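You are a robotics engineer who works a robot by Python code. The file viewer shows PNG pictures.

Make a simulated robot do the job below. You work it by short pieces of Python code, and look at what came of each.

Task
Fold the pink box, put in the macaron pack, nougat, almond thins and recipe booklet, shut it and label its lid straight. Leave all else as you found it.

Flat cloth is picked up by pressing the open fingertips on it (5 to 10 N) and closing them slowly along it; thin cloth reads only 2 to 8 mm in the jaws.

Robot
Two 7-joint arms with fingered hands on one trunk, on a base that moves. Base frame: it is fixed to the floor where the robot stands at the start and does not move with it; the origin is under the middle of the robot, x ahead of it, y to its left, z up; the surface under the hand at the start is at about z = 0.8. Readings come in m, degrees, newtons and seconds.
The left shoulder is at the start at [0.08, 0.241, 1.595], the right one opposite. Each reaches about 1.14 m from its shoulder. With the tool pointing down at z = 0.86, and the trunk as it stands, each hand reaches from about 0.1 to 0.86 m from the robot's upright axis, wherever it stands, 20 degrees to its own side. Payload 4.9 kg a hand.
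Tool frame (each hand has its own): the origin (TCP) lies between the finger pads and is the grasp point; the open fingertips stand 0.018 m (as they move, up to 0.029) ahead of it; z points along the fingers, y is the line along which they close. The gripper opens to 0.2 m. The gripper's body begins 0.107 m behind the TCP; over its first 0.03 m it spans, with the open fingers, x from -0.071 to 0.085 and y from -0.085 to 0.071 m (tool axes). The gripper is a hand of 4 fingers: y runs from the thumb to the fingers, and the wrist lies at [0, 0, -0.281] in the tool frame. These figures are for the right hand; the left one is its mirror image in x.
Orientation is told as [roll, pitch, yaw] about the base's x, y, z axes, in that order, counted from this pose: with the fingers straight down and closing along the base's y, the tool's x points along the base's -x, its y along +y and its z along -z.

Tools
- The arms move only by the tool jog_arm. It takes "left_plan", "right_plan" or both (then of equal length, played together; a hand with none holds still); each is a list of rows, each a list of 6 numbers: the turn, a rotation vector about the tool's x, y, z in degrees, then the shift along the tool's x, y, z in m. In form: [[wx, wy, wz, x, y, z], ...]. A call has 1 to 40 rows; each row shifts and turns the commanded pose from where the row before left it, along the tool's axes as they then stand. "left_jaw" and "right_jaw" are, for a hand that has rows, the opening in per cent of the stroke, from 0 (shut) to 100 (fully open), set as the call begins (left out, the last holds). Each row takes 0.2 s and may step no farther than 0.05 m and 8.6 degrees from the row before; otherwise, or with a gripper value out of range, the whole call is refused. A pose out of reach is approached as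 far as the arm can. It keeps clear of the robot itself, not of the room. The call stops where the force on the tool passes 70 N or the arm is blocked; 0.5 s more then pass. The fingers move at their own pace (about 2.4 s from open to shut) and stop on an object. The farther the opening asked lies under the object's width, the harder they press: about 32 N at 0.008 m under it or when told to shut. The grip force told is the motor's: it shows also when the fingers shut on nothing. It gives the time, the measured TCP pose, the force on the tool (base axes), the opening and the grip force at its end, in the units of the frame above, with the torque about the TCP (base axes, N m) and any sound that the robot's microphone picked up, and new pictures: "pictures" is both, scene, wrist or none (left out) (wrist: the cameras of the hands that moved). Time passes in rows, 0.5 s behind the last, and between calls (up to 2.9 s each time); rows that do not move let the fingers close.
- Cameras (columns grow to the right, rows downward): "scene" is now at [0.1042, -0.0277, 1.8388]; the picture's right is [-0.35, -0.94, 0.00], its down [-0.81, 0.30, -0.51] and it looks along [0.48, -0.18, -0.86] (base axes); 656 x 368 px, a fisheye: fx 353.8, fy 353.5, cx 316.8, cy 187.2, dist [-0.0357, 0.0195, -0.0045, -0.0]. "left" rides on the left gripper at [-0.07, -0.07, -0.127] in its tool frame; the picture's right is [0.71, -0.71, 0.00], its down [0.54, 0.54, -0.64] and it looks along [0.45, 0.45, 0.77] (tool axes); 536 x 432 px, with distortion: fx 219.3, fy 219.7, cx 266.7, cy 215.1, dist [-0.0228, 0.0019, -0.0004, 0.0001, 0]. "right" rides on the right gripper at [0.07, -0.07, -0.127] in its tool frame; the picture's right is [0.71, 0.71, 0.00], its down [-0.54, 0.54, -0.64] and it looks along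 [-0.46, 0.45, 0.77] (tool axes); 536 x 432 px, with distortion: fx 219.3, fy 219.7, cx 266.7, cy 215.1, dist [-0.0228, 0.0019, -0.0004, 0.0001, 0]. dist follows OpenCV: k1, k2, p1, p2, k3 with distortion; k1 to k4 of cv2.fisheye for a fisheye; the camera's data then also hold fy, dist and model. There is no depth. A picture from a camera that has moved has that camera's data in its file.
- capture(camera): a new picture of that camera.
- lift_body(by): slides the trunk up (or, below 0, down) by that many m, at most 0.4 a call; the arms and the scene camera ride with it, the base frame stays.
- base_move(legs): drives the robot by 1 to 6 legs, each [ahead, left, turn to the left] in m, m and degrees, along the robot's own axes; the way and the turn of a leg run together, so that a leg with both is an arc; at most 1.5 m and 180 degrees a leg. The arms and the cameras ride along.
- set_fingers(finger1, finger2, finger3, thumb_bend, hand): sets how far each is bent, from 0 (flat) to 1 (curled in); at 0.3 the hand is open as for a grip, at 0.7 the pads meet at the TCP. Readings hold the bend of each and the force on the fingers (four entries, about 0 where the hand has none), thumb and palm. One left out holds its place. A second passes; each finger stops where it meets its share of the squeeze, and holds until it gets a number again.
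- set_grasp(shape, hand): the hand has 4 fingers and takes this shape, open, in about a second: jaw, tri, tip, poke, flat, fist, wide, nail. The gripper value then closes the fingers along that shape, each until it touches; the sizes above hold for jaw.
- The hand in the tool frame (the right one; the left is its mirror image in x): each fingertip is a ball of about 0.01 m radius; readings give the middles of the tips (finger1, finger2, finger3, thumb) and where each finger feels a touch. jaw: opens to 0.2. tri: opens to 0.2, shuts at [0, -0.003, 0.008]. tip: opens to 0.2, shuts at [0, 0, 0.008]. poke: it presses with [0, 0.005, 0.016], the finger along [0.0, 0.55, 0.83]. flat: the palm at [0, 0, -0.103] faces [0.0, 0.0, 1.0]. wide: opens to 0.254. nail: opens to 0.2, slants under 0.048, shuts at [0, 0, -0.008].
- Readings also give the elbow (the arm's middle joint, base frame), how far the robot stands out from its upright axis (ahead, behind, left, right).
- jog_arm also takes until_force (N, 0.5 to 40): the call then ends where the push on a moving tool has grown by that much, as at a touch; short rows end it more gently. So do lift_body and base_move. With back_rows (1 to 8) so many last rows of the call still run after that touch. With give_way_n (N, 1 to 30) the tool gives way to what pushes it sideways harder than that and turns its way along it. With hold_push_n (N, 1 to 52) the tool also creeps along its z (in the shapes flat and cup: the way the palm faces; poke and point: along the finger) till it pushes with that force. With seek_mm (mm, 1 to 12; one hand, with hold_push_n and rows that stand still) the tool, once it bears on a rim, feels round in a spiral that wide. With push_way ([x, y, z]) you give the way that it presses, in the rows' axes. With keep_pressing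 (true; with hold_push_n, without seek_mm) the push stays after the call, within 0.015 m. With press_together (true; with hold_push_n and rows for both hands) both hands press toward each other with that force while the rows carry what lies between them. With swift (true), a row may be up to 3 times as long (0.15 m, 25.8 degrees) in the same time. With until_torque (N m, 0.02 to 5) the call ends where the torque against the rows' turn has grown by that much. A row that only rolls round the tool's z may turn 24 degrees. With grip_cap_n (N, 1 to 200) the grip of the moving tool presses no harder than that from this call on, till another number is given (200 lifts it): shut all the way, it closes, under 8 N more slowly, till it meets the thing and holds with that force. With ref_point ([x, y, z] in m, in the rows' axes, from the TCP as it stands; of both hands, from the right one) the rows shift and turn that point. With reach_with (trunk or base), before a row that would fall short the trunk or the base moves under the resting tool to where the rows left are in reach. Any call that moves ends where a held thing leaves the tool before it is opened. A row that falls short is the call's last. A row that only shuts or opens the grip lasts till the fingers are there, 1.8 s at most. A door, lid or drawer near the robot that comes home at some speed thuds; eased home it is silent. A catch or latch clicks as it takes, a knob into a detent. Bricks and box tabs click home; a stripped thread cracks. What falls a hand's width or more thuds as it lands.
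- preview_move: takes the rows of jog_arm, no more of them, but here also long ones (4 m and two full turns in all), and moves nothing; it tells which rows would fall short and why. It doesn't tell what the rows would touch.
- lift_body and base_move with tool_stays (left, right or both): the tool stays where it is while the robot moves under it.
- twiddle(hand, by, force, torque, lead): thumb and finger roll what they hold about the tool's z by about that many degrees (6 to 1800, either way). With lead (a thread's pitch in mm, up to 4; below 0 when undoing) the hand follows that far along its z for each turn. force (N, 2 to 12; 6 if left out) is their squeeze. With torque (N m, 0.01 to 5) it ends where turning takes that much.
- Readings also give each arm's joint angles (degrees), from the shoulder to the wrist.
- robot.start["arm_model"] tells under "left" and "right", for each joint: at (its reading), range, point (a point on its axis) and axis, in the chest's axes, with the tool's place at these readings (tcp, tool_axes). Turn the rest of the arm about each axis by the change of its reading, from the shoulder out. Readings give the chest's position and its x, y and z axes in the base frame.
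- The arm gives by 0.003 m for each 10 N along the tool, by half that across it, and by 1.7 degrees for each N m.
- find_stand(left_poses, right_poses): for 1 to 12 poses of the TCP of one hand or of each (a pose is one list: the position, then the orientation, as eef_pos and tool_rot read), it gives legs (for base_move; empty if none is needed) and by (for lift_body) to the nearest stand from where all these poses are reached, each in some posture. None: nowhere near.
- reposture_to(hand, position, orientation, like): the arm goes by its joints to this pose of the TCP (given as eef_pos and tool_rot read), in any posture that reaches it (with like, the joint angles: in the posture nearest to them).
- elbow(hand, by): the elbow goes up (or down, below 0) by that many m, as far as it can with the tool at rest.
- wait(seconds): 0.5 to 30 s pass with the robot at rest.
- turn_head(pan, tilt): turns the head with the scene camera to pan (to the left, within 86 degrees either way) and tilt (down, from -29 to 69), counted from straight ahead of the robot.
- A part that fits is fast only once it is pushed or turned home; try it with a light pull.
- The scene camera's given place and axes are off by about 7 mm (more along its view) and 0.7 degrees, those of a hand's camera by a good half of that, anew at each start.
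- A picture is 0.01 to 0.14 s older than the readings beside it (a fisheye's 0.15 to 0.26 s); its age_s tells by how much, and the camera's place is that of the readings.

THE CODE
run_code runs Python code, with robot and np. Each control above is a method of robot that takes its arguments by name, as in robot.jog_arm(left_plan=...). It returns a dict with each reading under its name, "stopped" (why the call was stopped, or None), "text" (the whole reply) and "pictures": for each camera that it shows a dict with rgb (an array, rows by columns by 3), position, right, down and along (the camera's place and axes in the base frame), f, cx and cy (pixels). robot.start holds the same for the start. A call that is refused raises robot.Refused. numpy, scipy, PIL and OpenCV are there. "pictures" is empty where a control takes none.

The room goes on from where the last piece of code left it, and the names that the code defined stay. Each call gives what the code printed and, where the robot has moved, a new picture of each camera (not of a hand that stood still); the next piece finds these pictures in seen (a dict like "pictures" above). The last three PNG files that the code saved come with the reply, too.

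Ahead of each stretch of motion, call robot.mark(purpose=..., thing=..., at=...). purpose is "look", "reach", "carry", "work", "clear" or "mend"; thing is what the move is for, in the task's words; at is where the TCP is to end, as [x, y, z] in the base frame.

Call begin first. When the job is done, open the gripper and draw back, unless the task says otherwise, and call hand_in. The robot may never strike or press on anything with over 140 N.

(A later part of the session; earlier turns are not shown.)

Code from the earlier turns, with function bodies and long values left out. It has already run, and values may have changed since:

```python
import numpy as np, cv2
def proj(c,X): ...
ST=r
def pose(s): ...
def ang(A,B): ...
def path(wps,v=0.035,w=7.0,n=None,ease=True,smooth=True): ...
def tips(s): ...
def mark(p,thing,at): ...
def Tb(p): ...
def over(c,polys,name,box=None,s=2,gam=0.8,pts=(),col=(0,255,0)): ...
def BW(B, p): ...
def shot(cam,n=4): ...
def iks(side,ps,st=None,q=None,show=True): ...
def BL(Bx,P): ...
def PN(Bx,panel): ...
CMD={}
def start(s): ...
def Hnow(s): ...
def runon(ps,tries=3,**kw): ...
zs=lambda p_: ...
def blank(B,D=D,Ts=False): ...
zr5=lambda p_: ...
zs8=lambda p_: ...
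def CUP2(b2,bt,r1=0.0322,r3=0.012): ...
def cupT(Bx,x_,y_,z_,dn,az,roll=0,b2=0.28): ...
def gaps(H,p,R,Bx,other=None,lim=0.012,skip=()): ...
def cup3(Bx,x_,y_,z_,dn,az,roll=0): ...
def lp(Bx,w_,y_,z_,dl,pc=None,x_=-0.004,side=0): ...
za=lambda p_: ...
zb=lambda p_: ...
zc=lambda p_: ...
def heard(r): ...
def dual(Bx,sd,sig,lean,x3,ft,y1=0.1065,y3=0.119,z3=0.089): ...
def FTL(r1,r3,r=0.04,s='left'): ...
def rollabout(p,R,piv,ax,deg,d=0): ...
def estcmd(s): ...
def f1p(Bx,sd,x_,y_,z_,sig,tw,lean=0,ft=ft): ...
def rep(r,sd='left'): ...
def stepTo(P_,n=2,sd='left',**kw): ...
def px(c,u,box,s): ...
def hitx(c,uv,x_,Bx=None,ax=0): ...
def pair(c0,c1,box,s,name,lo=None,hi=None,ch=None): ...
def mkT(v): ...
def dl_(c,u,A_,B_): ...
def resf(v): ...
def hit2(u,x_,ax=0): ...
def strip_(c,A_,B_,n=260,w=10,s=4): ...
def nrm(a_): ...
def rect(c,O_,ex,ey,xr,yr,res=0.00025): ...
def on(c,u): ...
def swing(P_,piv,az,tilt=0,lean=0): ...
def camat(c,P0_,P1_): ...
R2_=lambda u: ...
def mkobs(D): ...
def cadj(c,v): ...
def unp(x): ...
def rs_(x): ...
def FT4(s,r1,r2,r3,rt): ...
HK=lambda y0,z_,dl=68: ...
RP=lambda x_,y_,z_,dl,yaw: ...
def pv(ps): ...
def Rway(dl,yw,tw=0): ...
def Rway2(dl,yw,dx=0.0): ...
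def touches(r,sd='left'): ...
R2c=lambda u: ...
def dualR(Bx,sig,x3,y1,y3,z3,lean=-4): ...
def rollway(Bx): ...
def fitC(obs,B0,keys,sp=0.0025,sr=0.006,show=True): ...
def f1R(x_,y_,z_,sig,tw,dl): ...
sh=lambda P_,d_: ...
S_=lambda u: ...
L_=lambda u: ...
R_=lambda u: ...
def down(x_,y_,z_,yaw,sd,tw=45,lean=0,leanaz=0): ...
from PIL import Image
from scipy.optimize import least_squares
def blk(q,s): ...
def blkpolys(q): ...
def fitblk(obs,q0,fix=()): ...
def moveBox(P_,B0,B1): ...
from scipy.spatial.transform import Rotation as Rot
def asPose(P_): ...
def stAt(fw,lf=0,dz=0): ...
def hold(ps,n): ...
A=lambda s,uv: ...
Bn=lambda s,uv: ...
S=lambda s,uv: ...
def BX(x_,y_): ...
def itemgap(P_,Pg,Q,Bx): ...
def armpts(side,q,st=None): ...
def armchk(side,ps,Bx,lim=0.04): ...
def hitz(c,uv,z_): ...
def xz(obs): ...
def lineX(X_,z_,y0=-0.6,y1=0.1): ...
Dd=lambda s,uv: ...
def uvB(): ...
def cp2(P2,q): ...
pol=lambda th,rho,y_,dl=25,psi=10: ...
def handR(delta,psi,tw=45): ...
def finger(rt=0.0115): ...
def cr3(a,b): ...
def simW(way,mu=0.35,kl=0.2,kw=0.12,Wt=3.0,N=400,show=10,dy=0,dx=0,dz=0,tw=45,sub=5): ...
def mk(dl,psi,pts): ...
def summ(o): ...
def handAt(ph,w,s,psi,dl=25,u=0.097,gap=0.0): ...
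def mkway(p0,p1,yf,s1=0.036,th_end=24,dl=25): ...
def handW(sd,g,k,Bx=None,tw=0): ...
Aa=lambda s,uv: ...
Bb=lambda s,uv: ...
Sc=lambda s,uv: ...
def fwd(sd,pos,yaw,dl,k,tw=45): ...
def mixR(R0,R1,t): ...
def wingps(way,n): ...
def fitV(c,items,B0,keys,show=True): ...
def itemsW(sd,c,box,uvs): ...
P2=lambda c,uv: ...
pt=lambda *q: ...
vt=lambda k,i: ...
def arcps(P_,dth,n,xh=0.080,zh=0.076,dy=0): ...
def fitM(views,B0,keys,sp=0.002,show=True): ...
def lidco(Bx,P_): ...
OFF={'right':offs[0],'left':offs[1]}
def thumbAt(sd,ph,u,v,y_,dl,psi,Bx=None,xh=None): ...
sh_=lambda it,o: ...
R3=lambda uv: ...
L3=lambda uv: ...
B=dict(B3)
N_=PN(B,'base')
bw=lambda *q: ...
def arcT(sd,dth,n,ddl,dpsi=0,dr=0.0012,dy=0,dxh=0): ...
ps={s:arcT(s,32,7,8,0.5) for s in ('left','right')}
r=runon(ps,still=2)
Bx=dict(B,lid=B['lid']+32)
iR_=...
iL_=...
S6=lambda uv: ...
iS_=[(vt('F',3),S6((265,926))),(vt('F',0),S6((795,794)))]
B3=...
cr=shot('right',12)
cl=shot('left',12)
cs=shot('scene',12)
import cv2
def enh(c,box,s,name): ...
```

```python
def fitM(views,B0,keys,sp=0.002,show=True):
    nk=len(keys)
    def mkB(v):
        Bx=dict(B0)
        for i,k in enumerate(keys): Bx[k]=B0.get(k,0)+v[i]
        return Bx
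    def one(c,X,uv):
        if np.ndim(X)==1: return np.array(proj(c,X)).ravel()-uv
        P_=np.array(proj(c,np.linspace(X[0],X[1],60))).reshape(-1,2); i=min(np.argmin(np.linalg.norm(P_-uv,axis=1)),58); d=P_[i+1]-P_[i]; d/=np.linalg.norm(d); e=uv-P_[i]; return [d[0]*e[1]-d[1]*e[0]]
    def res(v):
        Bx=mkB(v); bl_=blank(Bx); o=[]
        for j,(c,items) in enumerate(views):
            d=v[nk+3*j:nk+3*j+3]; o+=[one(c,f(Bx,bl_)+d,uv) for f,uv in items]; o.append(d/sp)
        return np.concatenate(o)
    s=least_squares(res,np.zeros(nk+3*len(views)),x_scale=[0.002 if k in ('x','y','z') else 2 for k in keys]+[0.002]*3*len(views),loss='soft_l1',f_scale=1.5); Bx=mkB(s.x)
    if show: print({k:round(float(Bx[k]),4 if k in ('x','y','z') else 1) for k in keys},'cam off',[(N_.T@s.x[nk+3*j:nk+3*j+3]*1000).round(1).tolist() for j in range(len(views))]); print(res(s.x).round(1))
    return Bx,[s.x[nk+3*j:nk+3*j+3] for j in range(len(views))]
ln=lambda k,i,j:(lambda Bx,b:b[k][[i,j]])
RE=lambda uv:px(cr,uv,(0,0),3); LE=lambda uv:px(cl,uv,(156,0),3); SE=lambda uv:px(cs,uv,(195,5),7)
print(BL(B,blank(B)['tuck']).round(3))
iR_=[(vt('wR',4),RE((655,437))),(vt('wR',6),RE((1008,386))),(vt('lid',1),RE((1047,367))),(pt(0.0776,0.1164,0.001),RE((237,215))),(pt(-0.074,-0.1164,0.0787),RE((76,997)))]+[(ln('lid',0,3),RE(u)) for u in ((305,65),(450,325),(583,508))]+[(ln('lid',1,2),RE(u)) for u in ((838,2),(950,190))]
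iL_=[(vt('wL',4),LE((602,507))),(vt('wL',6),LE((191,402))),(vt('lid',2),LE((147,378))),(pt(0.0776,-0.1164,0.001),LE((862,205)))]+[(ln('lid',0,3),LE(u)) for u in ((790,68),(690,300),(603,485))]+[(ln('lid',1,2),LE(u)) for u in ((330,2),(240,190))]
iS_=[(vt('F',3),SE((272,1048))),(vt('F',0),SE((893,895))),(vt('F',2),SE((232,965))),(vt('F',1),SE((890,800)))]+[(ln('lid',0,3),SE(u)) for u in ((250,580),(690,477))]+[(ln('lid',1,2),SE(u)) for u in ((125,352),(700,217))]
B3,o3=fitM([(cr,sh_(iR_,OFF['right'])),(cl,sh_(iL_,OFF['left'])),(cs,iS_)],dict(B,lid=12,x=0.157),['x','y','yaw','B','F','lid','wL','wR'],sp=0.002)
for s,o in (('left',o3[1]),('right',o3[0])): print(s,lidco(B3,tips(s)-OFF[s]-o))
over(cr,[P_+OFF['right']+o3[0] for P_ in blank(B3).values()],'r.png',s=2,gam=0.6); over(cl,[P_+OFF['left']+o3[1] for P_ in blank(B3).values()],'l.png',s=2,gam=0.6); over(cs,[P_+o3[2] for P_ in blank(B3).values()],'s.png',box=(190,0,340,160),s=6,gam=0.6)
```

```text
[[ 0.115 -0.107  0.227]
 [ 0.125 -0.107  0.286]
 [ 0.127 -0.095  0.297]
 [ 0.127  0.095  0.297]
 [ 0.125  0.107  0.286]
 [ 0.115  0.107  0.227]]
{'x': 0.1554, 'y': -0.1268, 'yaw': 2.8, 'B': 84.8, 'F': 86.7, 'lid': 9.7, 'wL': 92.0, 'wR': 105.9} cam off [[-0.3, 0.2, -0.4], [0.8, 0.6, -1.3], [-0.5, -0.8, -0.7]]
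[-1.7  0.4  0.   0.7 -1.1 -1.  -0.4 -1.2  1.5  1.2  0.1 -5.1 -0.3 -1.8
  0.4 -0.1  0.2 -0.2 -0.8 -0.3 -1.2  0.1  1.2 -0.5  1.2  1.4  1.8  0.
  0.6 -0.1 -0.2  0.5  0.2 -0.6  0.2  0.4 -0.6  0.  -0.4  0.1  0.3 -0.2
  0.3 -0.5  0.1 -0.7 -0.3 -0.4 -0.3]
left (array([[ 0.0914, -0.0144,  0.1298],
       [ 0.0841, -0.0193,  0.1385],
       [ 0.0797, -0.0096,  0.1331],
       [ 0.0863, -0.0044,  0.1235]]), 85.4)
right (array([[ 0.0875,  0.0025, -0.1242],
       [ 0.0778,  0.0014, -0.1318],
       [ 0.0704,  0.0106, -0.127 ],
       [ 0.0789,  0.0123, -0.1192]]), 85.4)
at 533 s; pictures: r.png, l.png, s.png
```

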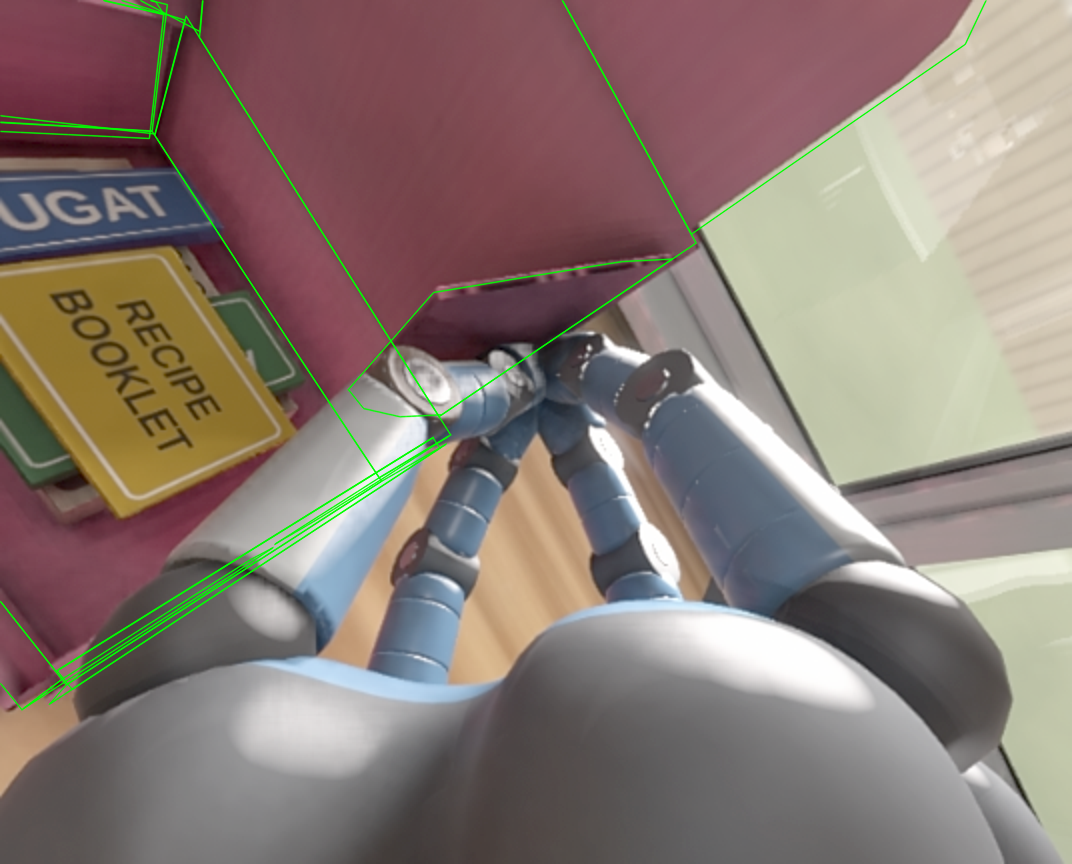

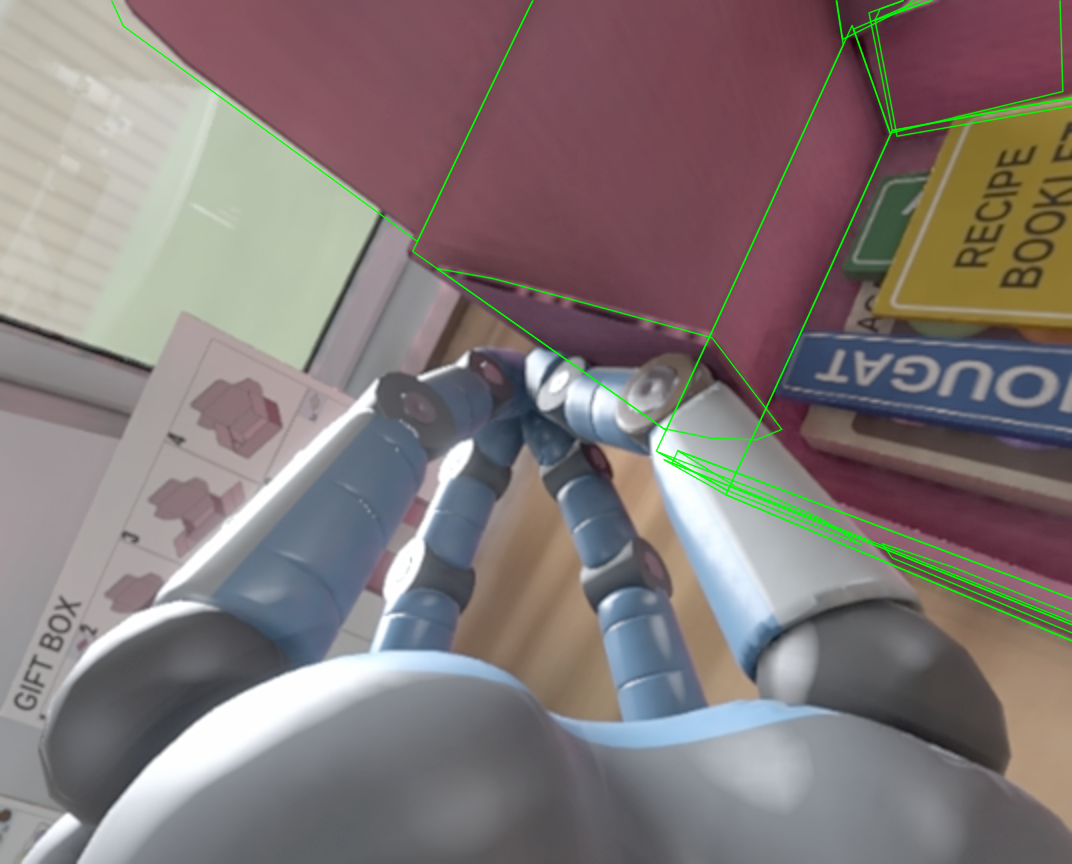

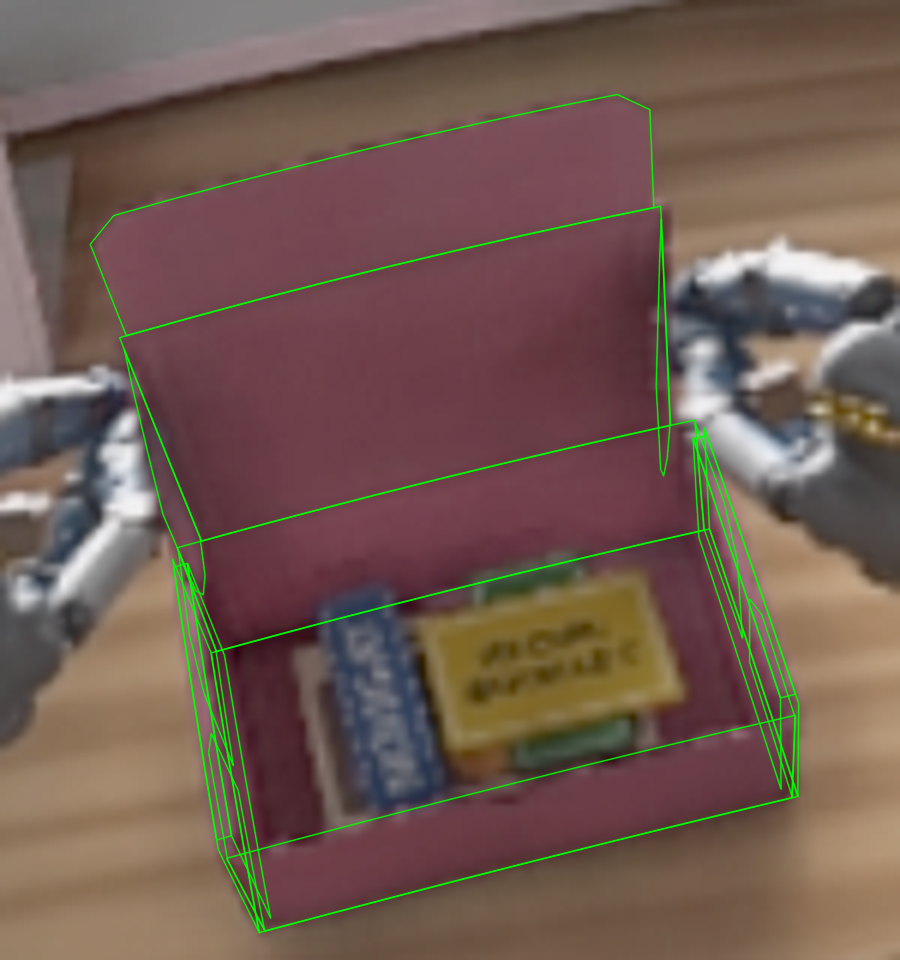

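```python
CMD0=dict(CMD); OFF={'right':OFF['right']+o3[0],'left':OFF['left']+o3[1]}
B=dict(B3); N_=PN(B,'base'); bw=lambda *q:np.ravel(BW(B,list(q)))
def squeeze(sd,dy,dpsi):
    P_=start(sd); tt=np.array(ST[sd+'_fingertips'][3 if sd=='left' else 0]); sg=1 if sd=='left' else -1; R_=Rot.from_rotvec([0,0,np.radians(dpsi)*sg]).as_matrix()@P_[1]
    return (P_[0]+P_[1]@tt-R_@tt+N_@np.array([0,-sg*dy,0]),R_)
Q={'left':squeeze('left',0.0075,2),'right':squeeze('right',0.0075,-9)}
for s in Q: print(s,(N_.T@start(s)[1][:,2]).round(2),(N_.T@Q[s][1][:,2]).round(2))
p1={s:path([start(s),Q[s]],n=3) for s in Q}
CMD.update(Q); p2={s:arcT(s,20,7,3,0,dr=0.001) for s in Q}
CMD.update({s:p2[s][-1] for s in Q}); p3={s:arcT(s,22,6,3,0,dr=0,dxh=-0.012) for s in Q}
CMD.update(CMD0)
print(pv({s:p1[s]+p2[s]+p3[s] for s in Q}))
for s in Q: iks(s,[p3[s][-1]])
```

```text
left [ 0.75 -0.59 -0.29] [ 0.77 -0.56 -0.29]
right [ 0.83  0.48 -0.29] [ 0.75  0.6  -0.29]
every row is in reach
left ik [ 105.   35. -129.  117.   35.  -13.   81.] err 0.0
right ik [  92.   43. -125.  112.   62.   -7.   61.] err 0.0
at 533 s; pictures: scene
```

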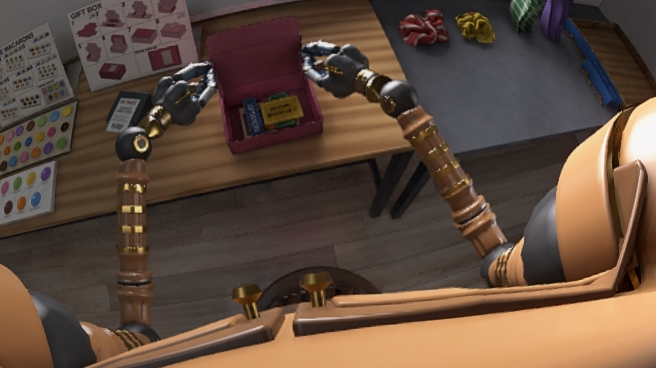

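```python
r=runon({s:p1[s]+p2[s] for s in Q},still=2); print(heard(r))
def lidrep():
    for s in ('left','right'): print(s,BL(B,tips(s)-OFF[s])[[0,3]].round(4).tolist(),(np.array(ST[s+'_mean force'])@N_).round(1))
lidrep()
cr=shot('right',10); cl=shot('left',10); cs=shot('scene',10); Bx=dict(B,lid=B['lid']+20)
over(cr,[P_+OFF['right'] for P_ in blank(Bx).values()],'r.png',s=2,gam=0.6); over(cl,[P_+OFF['left'] for P_ in blank(Bx).values()],'l.png',s=2,gam=0.6); over(cs,list(blank(Bx).values()),'s.png',box=(190,0,340,170),s=6,gam=0.6)
```

```text
err left [-0.2 -0.3 -0.5] 0.5
  err right [-1.7 -1.5 -2. ] 0.1
t 535.4 stopped: None
  left [ 0.2039 -0.002   0.1574] F(table) [0.1 1.3 0.2] w 0.0 ff [0.0, 0.0, 0.0, 0.0, 0.8, 0.0] q [101, 31, -120, 117, 40, -23, 77]
  right [ 0.1977 -0.2426  0.15  ] F(table) [ 0.1 -0.9  0.3] w 0.0004 ff [0.1, 0.0, 0.1, 0.1, 0.0, 0.0] q [91, 38, -117, 113, 58, -19, 65]
    left_touch : [None, None, None, [-0.0021, -0.0546, -0.0372]]
[]
left [[0.0624, 0.1174, 0.1583], [0.0533, 0.1106, 0.1522]] [0.2 1.3 0.2]
right [[0.0484, -0.1138, 0.1493], [0.0392, -0.1091, 0.1399]] [ 0.  -0.9  0.3]
at 535 s; pictures: scene, right, left, r.png, l.png, s.png
```

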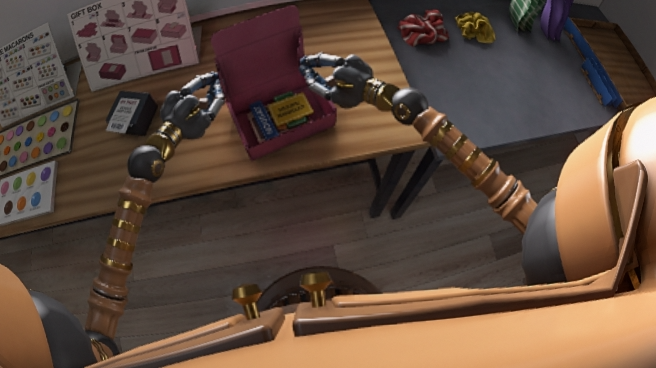

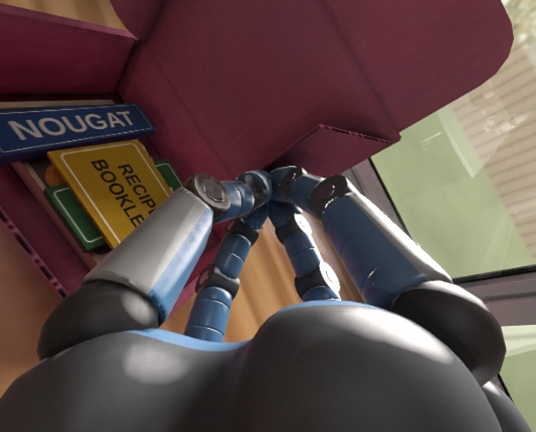

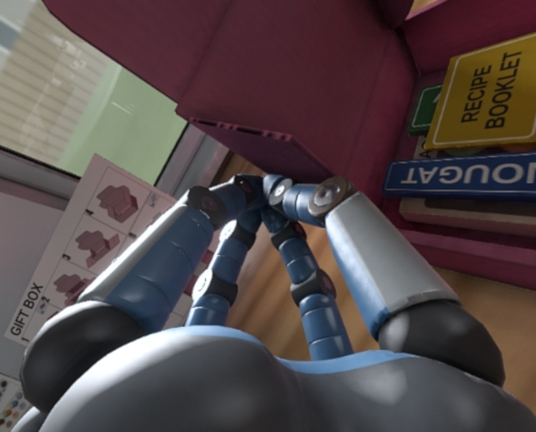

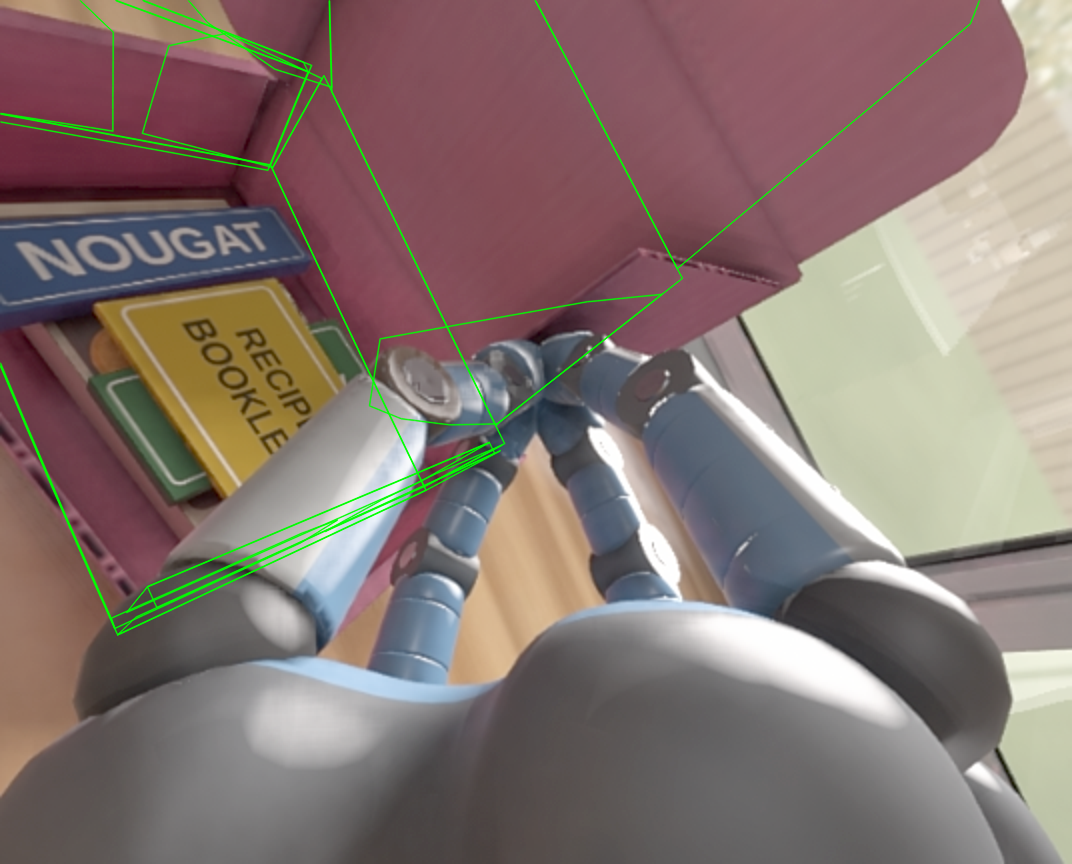

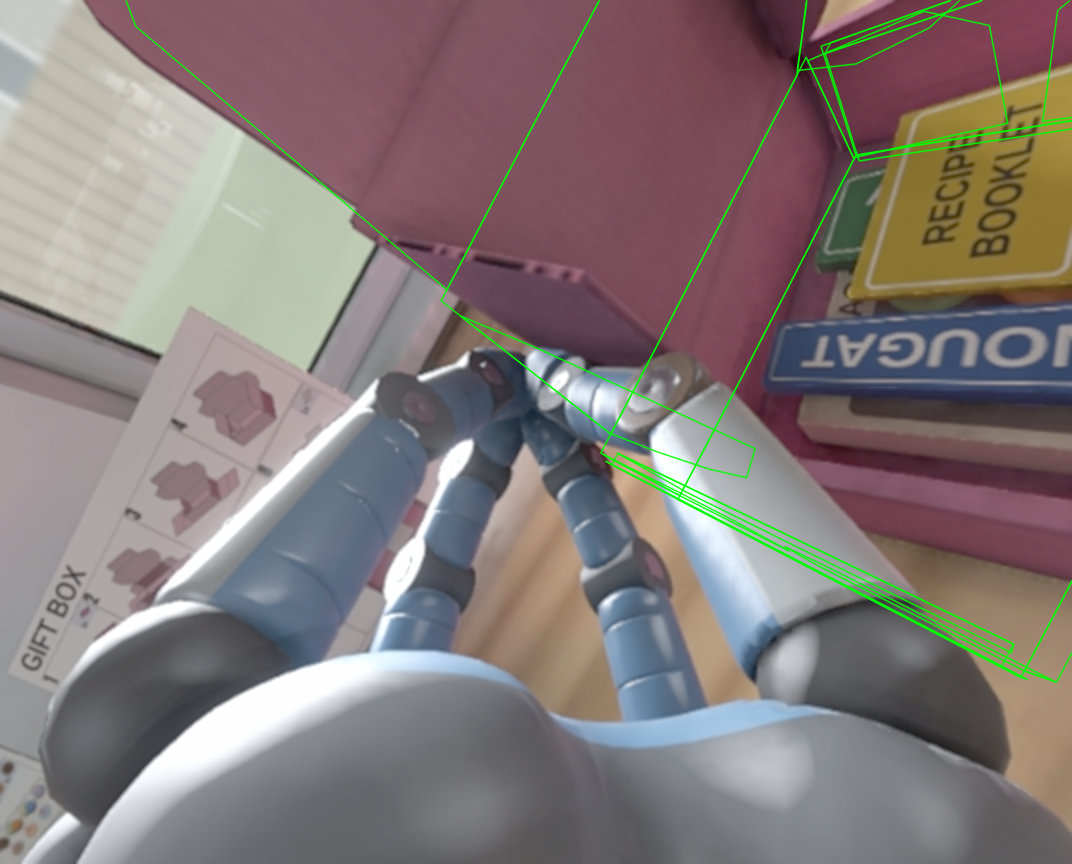

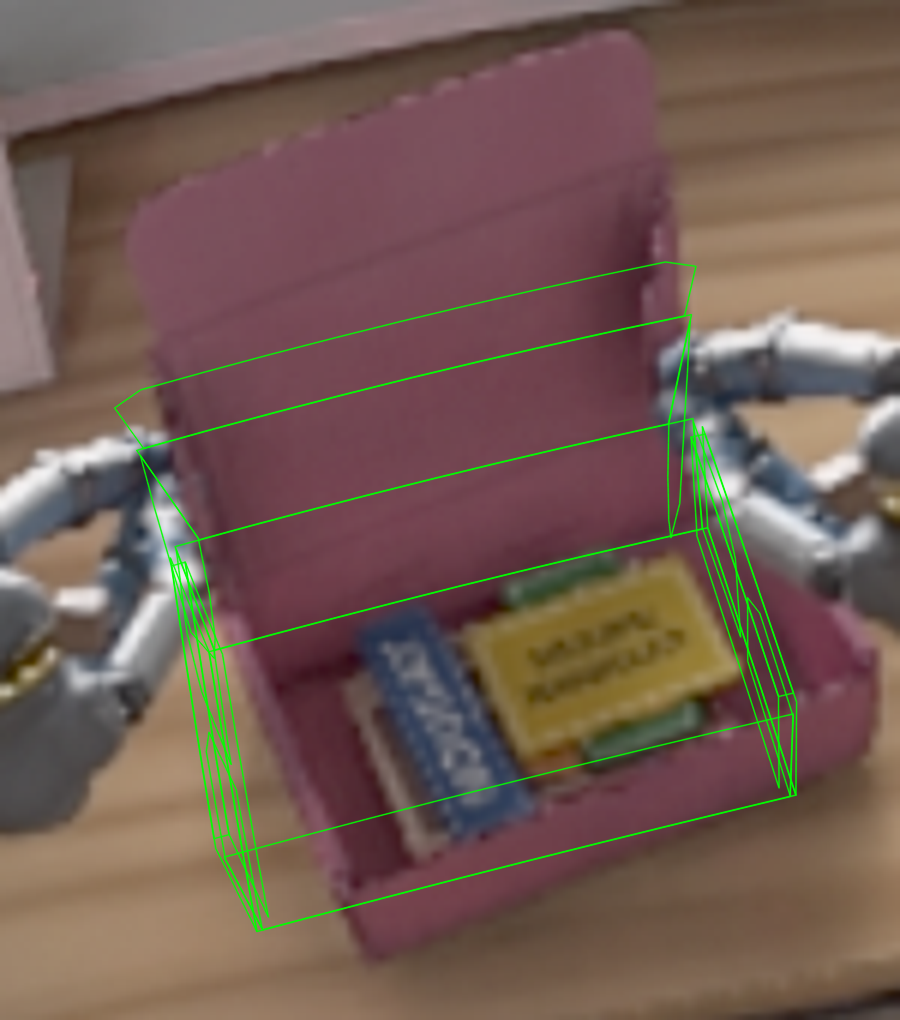

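```python
S6=lambda uv:px(cs,uv,(190,0),6)
iR_=[(vt('wR',4),P2(cr,(641,251))),(vt('wR',6),P2(cr,(780,286))),(vt('lid',1),P2(cr,(801,277))),(pt(0.0776,0.1164,0.001),P2(cr,(232,184))),(pt(0.074,0.1164,0.0787),P2(cr,(272,82))),(ln('lid',1,2),P2(cr,(700,102))),(ln('lid',0,3),P2(cr,(378,213)))]
iL_=[(vt('wL',4),P2(cl,(583,273))),(vt('wL',6),P2(cl,(381,238))),(vt('lid',2),P2(cl,(352,220))),(pt(0.0776,-0.1164,0.001),P2(cl,(840,152))),(pt(0.074,-0.1164,0.0787),P2(cl,(812,41))),(ln('lid',1,2),P2(cl,(440,80)))]
iS_=[(vt('F',3),S6((370,962))),(vt('F',0),S6((872,758))),(vt('F',2),S6((346,893))),(vt('F',1),S6((878,665))),(ln('lid',1,2),S6((400,250)))]
B3,o3=fitM([(cr,sh_(iR_,OFF['right'])),(cl,sh_(iL_,OFF['left'])),(cs,iS_)],dict(B,lid=0,yaw=13,y=-0.15,wR=125),['x','y','yaw','lid','wL','wR'],sp=0.0015)
for s,o in (('left',o3[1]),('right',o3[0])): print(s,lidco(B3,tips(s)-OFF[s]-o))
over(cr,[P_+OFF['right']+o3[0] for P_ in blank(B3).values()],'r.png',s=2,gam=0.6); over(cl,[P_+OFF['left']+o3[1] for P_ in blank(B3).values()],'l.png',s=2,gam=0.6); over(cs,[P_+o3[2] for P_ in blank(B3).values()],'s.png',box=(190,0,350,180),s=5,gam=0.6)
print([Tb(v).round(3) for v in blank(B3)['base']])
```

```text
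{'x': 0.1488, 'y': -0.1549, 'yaw': 13.2, 'lid': 2.3, 'wL': 81.3, 'wR': 122.1} cam off [[2.0, 0.2, 2.0], [-0.4, 0.6, 1.9], [-1.3, -0.8, -0.7]]
[ 0.1 -0.  -0.8  2.  -0.6  0.5  3.2 -0.4 -0.7 -4.  -0.8  1.4  1.3 -0.1
  1.4 -0.  -0.   1.   0.7  2.5  1.1 -0.1 -1.3 -1.2 -1.4 -6.2 -0.2  0.4
  1.3  0.1  0.1 -0.7 -1.1 -0.7 -0.4  0.1  0.2 -0.4 -0.9 -0.4 -0.5]
left (array([[ 0.0806, -0.0058,  0.1294],
       [ 0.074 , -0.013 ,  0.137 ],
       [ 0.0682, -0.0036,  0.1328],
       [ 0.074 ,  0.004 ,  0.1244]]), 92.9)
right (array([[ 0.0686,  0.0512, -0.0946],
       [ 0.0593,  0.0482, -0.1012],
       [ 0.0509,  0.0556, -0.095 ],
       [ 0.0588,  0.0589, -0.0884]]), 92.9)
[array([ 0.1  , -0.294,  0.004]), array([ 0.044, -0.052,  0.004]), array([ 0.197, -0.016,  0.004]), array([ 0.254, -0.258,  0.004])]
at 535 s; pictures: r.png, l.png, s.png
```

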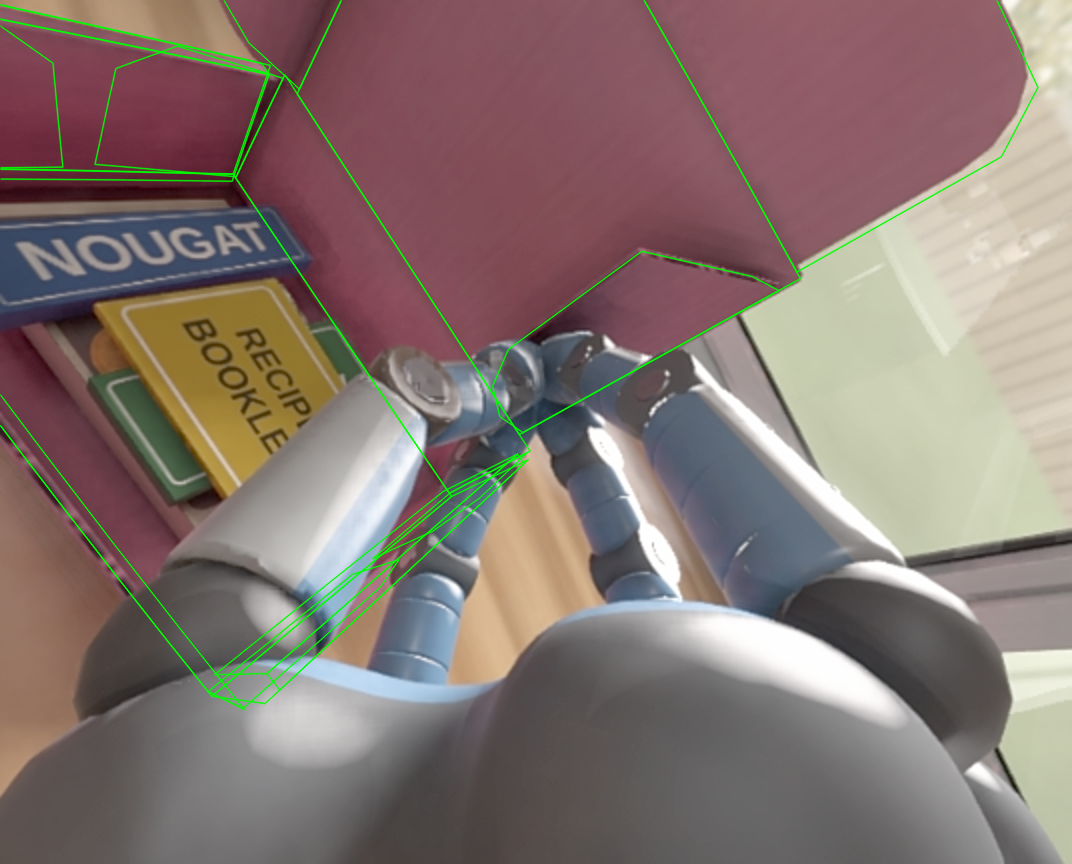

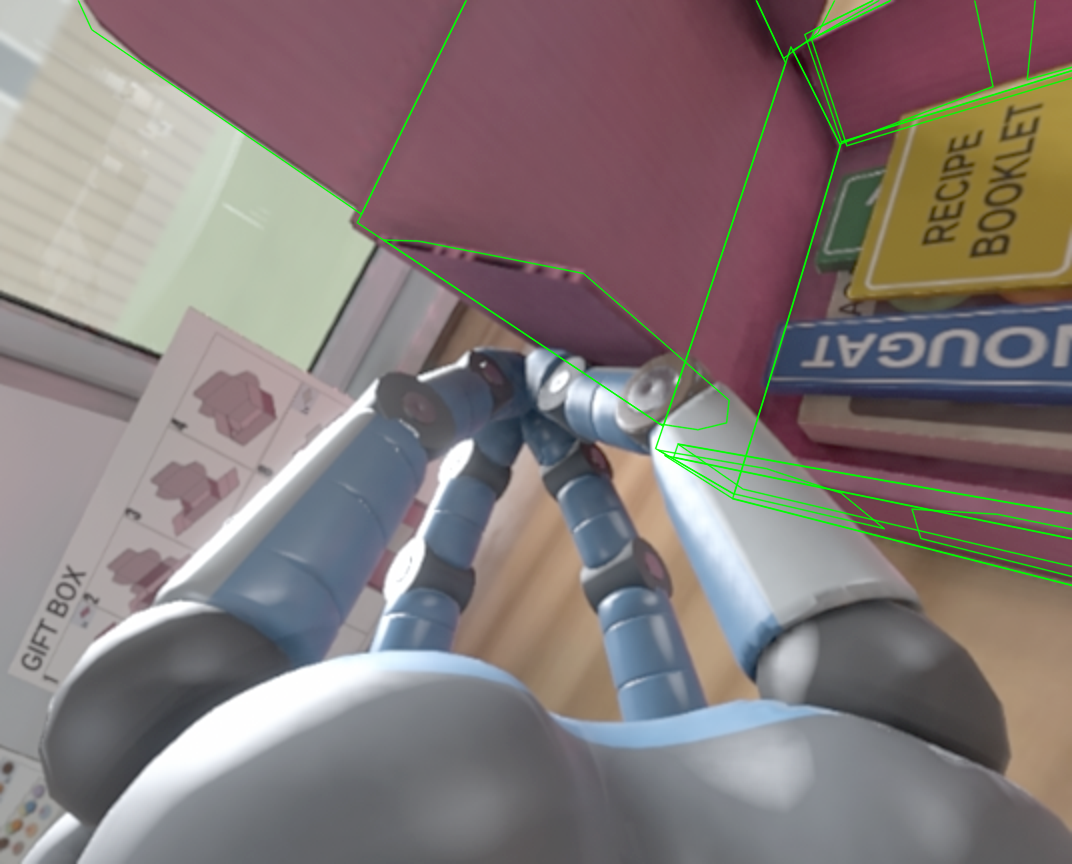

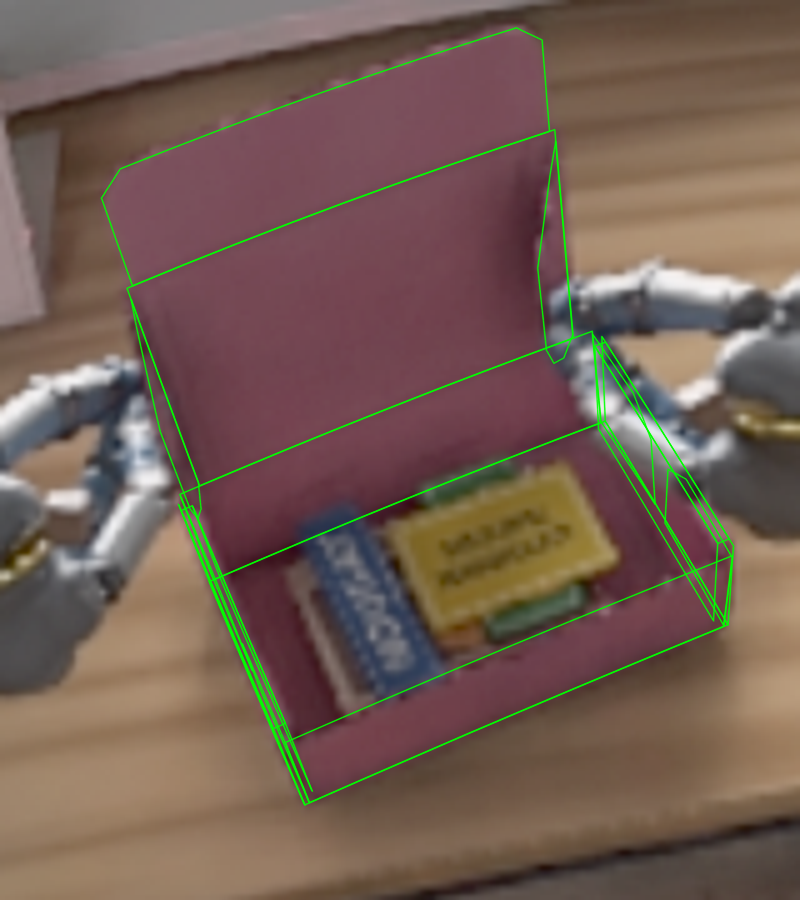

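```python
OFF={'right':OFF['right']+o3[0],'left':OFF['left']+o3[1]}; print({s:(N_.T@OFF[s]*1000).round(1) for s in OFF})
OFF={s:OFF[s]*0.5 for s in OFF}
B=dict(B3); N_=PN(B,'base'); bw=lambda *q:np.ravel(BW(B,list(q))); CMD.clear()
def lidFrame(Bx):
    L_=blank(Bx)['lid']; o=(L_[0]+L_[3])/2; eu=(L_[1]-L_[0]); eu/=np.linalg.norm(eu); ey=(L_[3]-L_[0]); ey/=np.linalg.norm(ey); return o,eu,ey,np.cross(eu,ey)
def pinchAt(sd,u,v,y_,dl=5,psi=0,Bx=None):
    "twisted hand at the lid's side edge: tips' middle at (u, v in front of the lid, y_ out); camera toward the lid's free end"
    o,eu,ey,en=lidFrame(Bx or B); sg=1 if sd=='left' else -1; a,b=np.radians(dl),np.radians(psi)
    d=np.cos(a)*(-sg*np.cos(b)*ey+np.sin(b)*en)-np.sin(a)*eu; up=eu-d*(d@eu); up/=np.linalg.norm(up); cam=np.array([-1 if sd=='left' else 1,-1,0])/2**.5
    R_=np.c_[up,np.cross(d,up),d]@np.c_[cam,np.cross([0,0,1],cam),[0,0,1]].T
    return (o+u*eu+v*en+sg*y_*ey+OFF[sd]-0.008*d,R_)
print((N_.T@lidFrame(B)[3]).round(2))
A={s:pinchAt(s,0.086,0.014,0.19,8,-10) for s in ('left','right')}
Pr,Pl=pose('right'),pose('left')
psR=[Pr]*2+path([Pr,(Pr[0]+N_@[0,-0.06,0.012],mixR(Pr[1],A['right'][1],0.25)),(Pr[0]+N_@[0.01,-0.092,0.02],mixR(Pr[1],A['right'][1],0.6)),A['right']],n=10)
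psL=hold(path([Pl,(Pl[0]+N_@[0,0.035,0.004],mixR(Pl[1],A['left'][1],0.35)),A['left']],n=10),12)
print(round(ang(Pr[1],A['right'][1])),round(ang(Pl[1],A['left'][1])))
Bx=dict(B,wL=48,wR=61)
for i in range(12): print(i,gaps(Hnow('left'),*psL[i],Bx,None,lim=0.015),gaps(Hnow('right'),*psR[i],Bx,None,lim=0.015))
G={s:pinchAt(s,0.10,0.002,0.075,5,0) for s in A}
B4=dict(B,x=0.185,y=-0.118,yaw=0,lid=B['lid']+45); E={s:pinchAt(s,0.10,0.002,0.075,5,0,B4) for s in A}
full={'left':psL+path([A['left'],G['left'],E['left']],n=20),'right':psR+path([A['right'],G['right'],E['right']],n=20)}
print(pv(full))
for s in A:
    for P_ in (A[s],G[s],E[s]): iks(s,[P_])
    print(gaps(Hnow(s),*E[s],dict(B4,wL=178,wR=178),None,lim=0.03,skip=('lid','wL','wR')))
```

```text
{'right': array([0.3, 1.1, 5. ]), 'left': array([1.9, 0.5, 1.2])}
[-1.    0.    0.05]
62 53
0 {'lid:f1': 12, 'lid:f3': 15, 'lid:th': 8, 'wL:f1': 10, 'wL:f3': 10, 'wL:th': -11} {'wR:f2': 5}
1 {'wL:th': -10} {'wR:f2': 5}
2 {'wL:th': 2} {'wR:f1': 14, 'wR:f2': -5}
3 {'wL:th': 13} {'wR:f1': -9, 'wR:f2': -10, 'wR:f3': -6, 'wR:th': 0}
4 {} {'wR:f1': -1, 'wR:f2': 7, 'wR:f3': -3, 'wR:th': -8}
5 {} {'wR:f1': 12, 'wR:f3': 10, 'wR:th': 6}
6 {} {}
7 {} {}
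8 {} {}
9 {} {}
10 {} {}
11 {} {}
every row is in reach
left ik [  84.   48. -105.   96.  131.  -46.   46.] err 0.0
left ik [ 64.  46. -95.  86. 134. -50.  44.] err 0.0
left ik [  37.   83. -146.   75.   42.   65.  122.] err 0.0
{'tuck:f1': 25, 'tuck:th': 24, 'oL:f3': 27, 'tL:f3': 27, 'iL:f3': 30}
right ik [ 46.  57. -85.  49. 144. -85.  31.] err 0.0001
right ik [ 34.  56. -82.  46. 146. -87.  30.] err 0.0
right ik [  35.   83. -145.   76.   45.   63.  120.] err 0.0001
{'tuck:f1': 22, 'tuck:th': 22, 'eBR:f3': 28, 'oR:f3': 23, 'tR:f3': 23, 'iR:f3': 25}
at 535 s; pictures: scene
```

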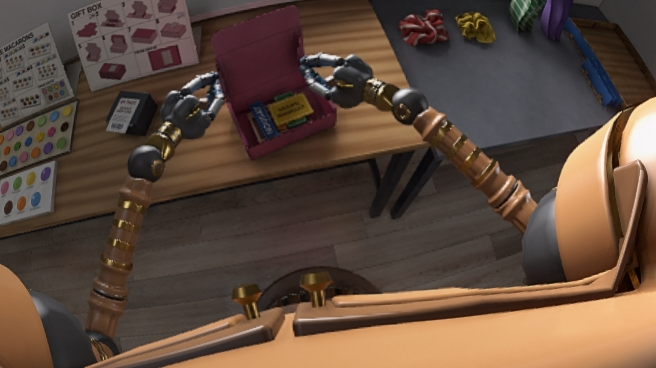

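```python
mark('mend','lid and wings: let go after the slip, to pinch them instead',A['right'][0])
r=runon({'left':psL,'right':psR}); print(heard(r))
cr=shot('right',8); cl=shot('left',8); cs=shot('scene',8); Bx=dict(B,wL=48,wR=61)
over(cr,[P_+OFF['right'] for P_ in blank(Bx).values()],'r.png',s=2,gam=0.6); over(cl,[P_+OFF['left'] for P_ in blank(Bx).values()],'l.png',s=2,gam=0.6); over(cs,list(blank(Bx).values()),'s.png',box=(190,0,350,180),s=5,gam=0.6)
```

```text
err left [-0.1 -0.4 -0.4] 0.4
  err right [ 1.1  0.1 -0.3] 0.1
t 538.8 stopped: None
  left [0.1773 0.0546 0.1681] F(table) [-0.9 -1.   0.3] w 0.0 ff [0.0, 0.0, 0.0, 0.0, 0.1, 0.1] q [86, 44, -102, 96, 126, -50, 49]
  right [ 0.268  -0.3298  0.1702] F(table) [-0.4  0.4 -0.8] w 0.0004 ff [0.1, 0.0, 0.0, 0.0, 0.0, 0.1] q [47, 56, -83, 52, 142, -84, 32]
[]
at 539 s; pictures: scene, right, left, r.png, l.png, s.png
```

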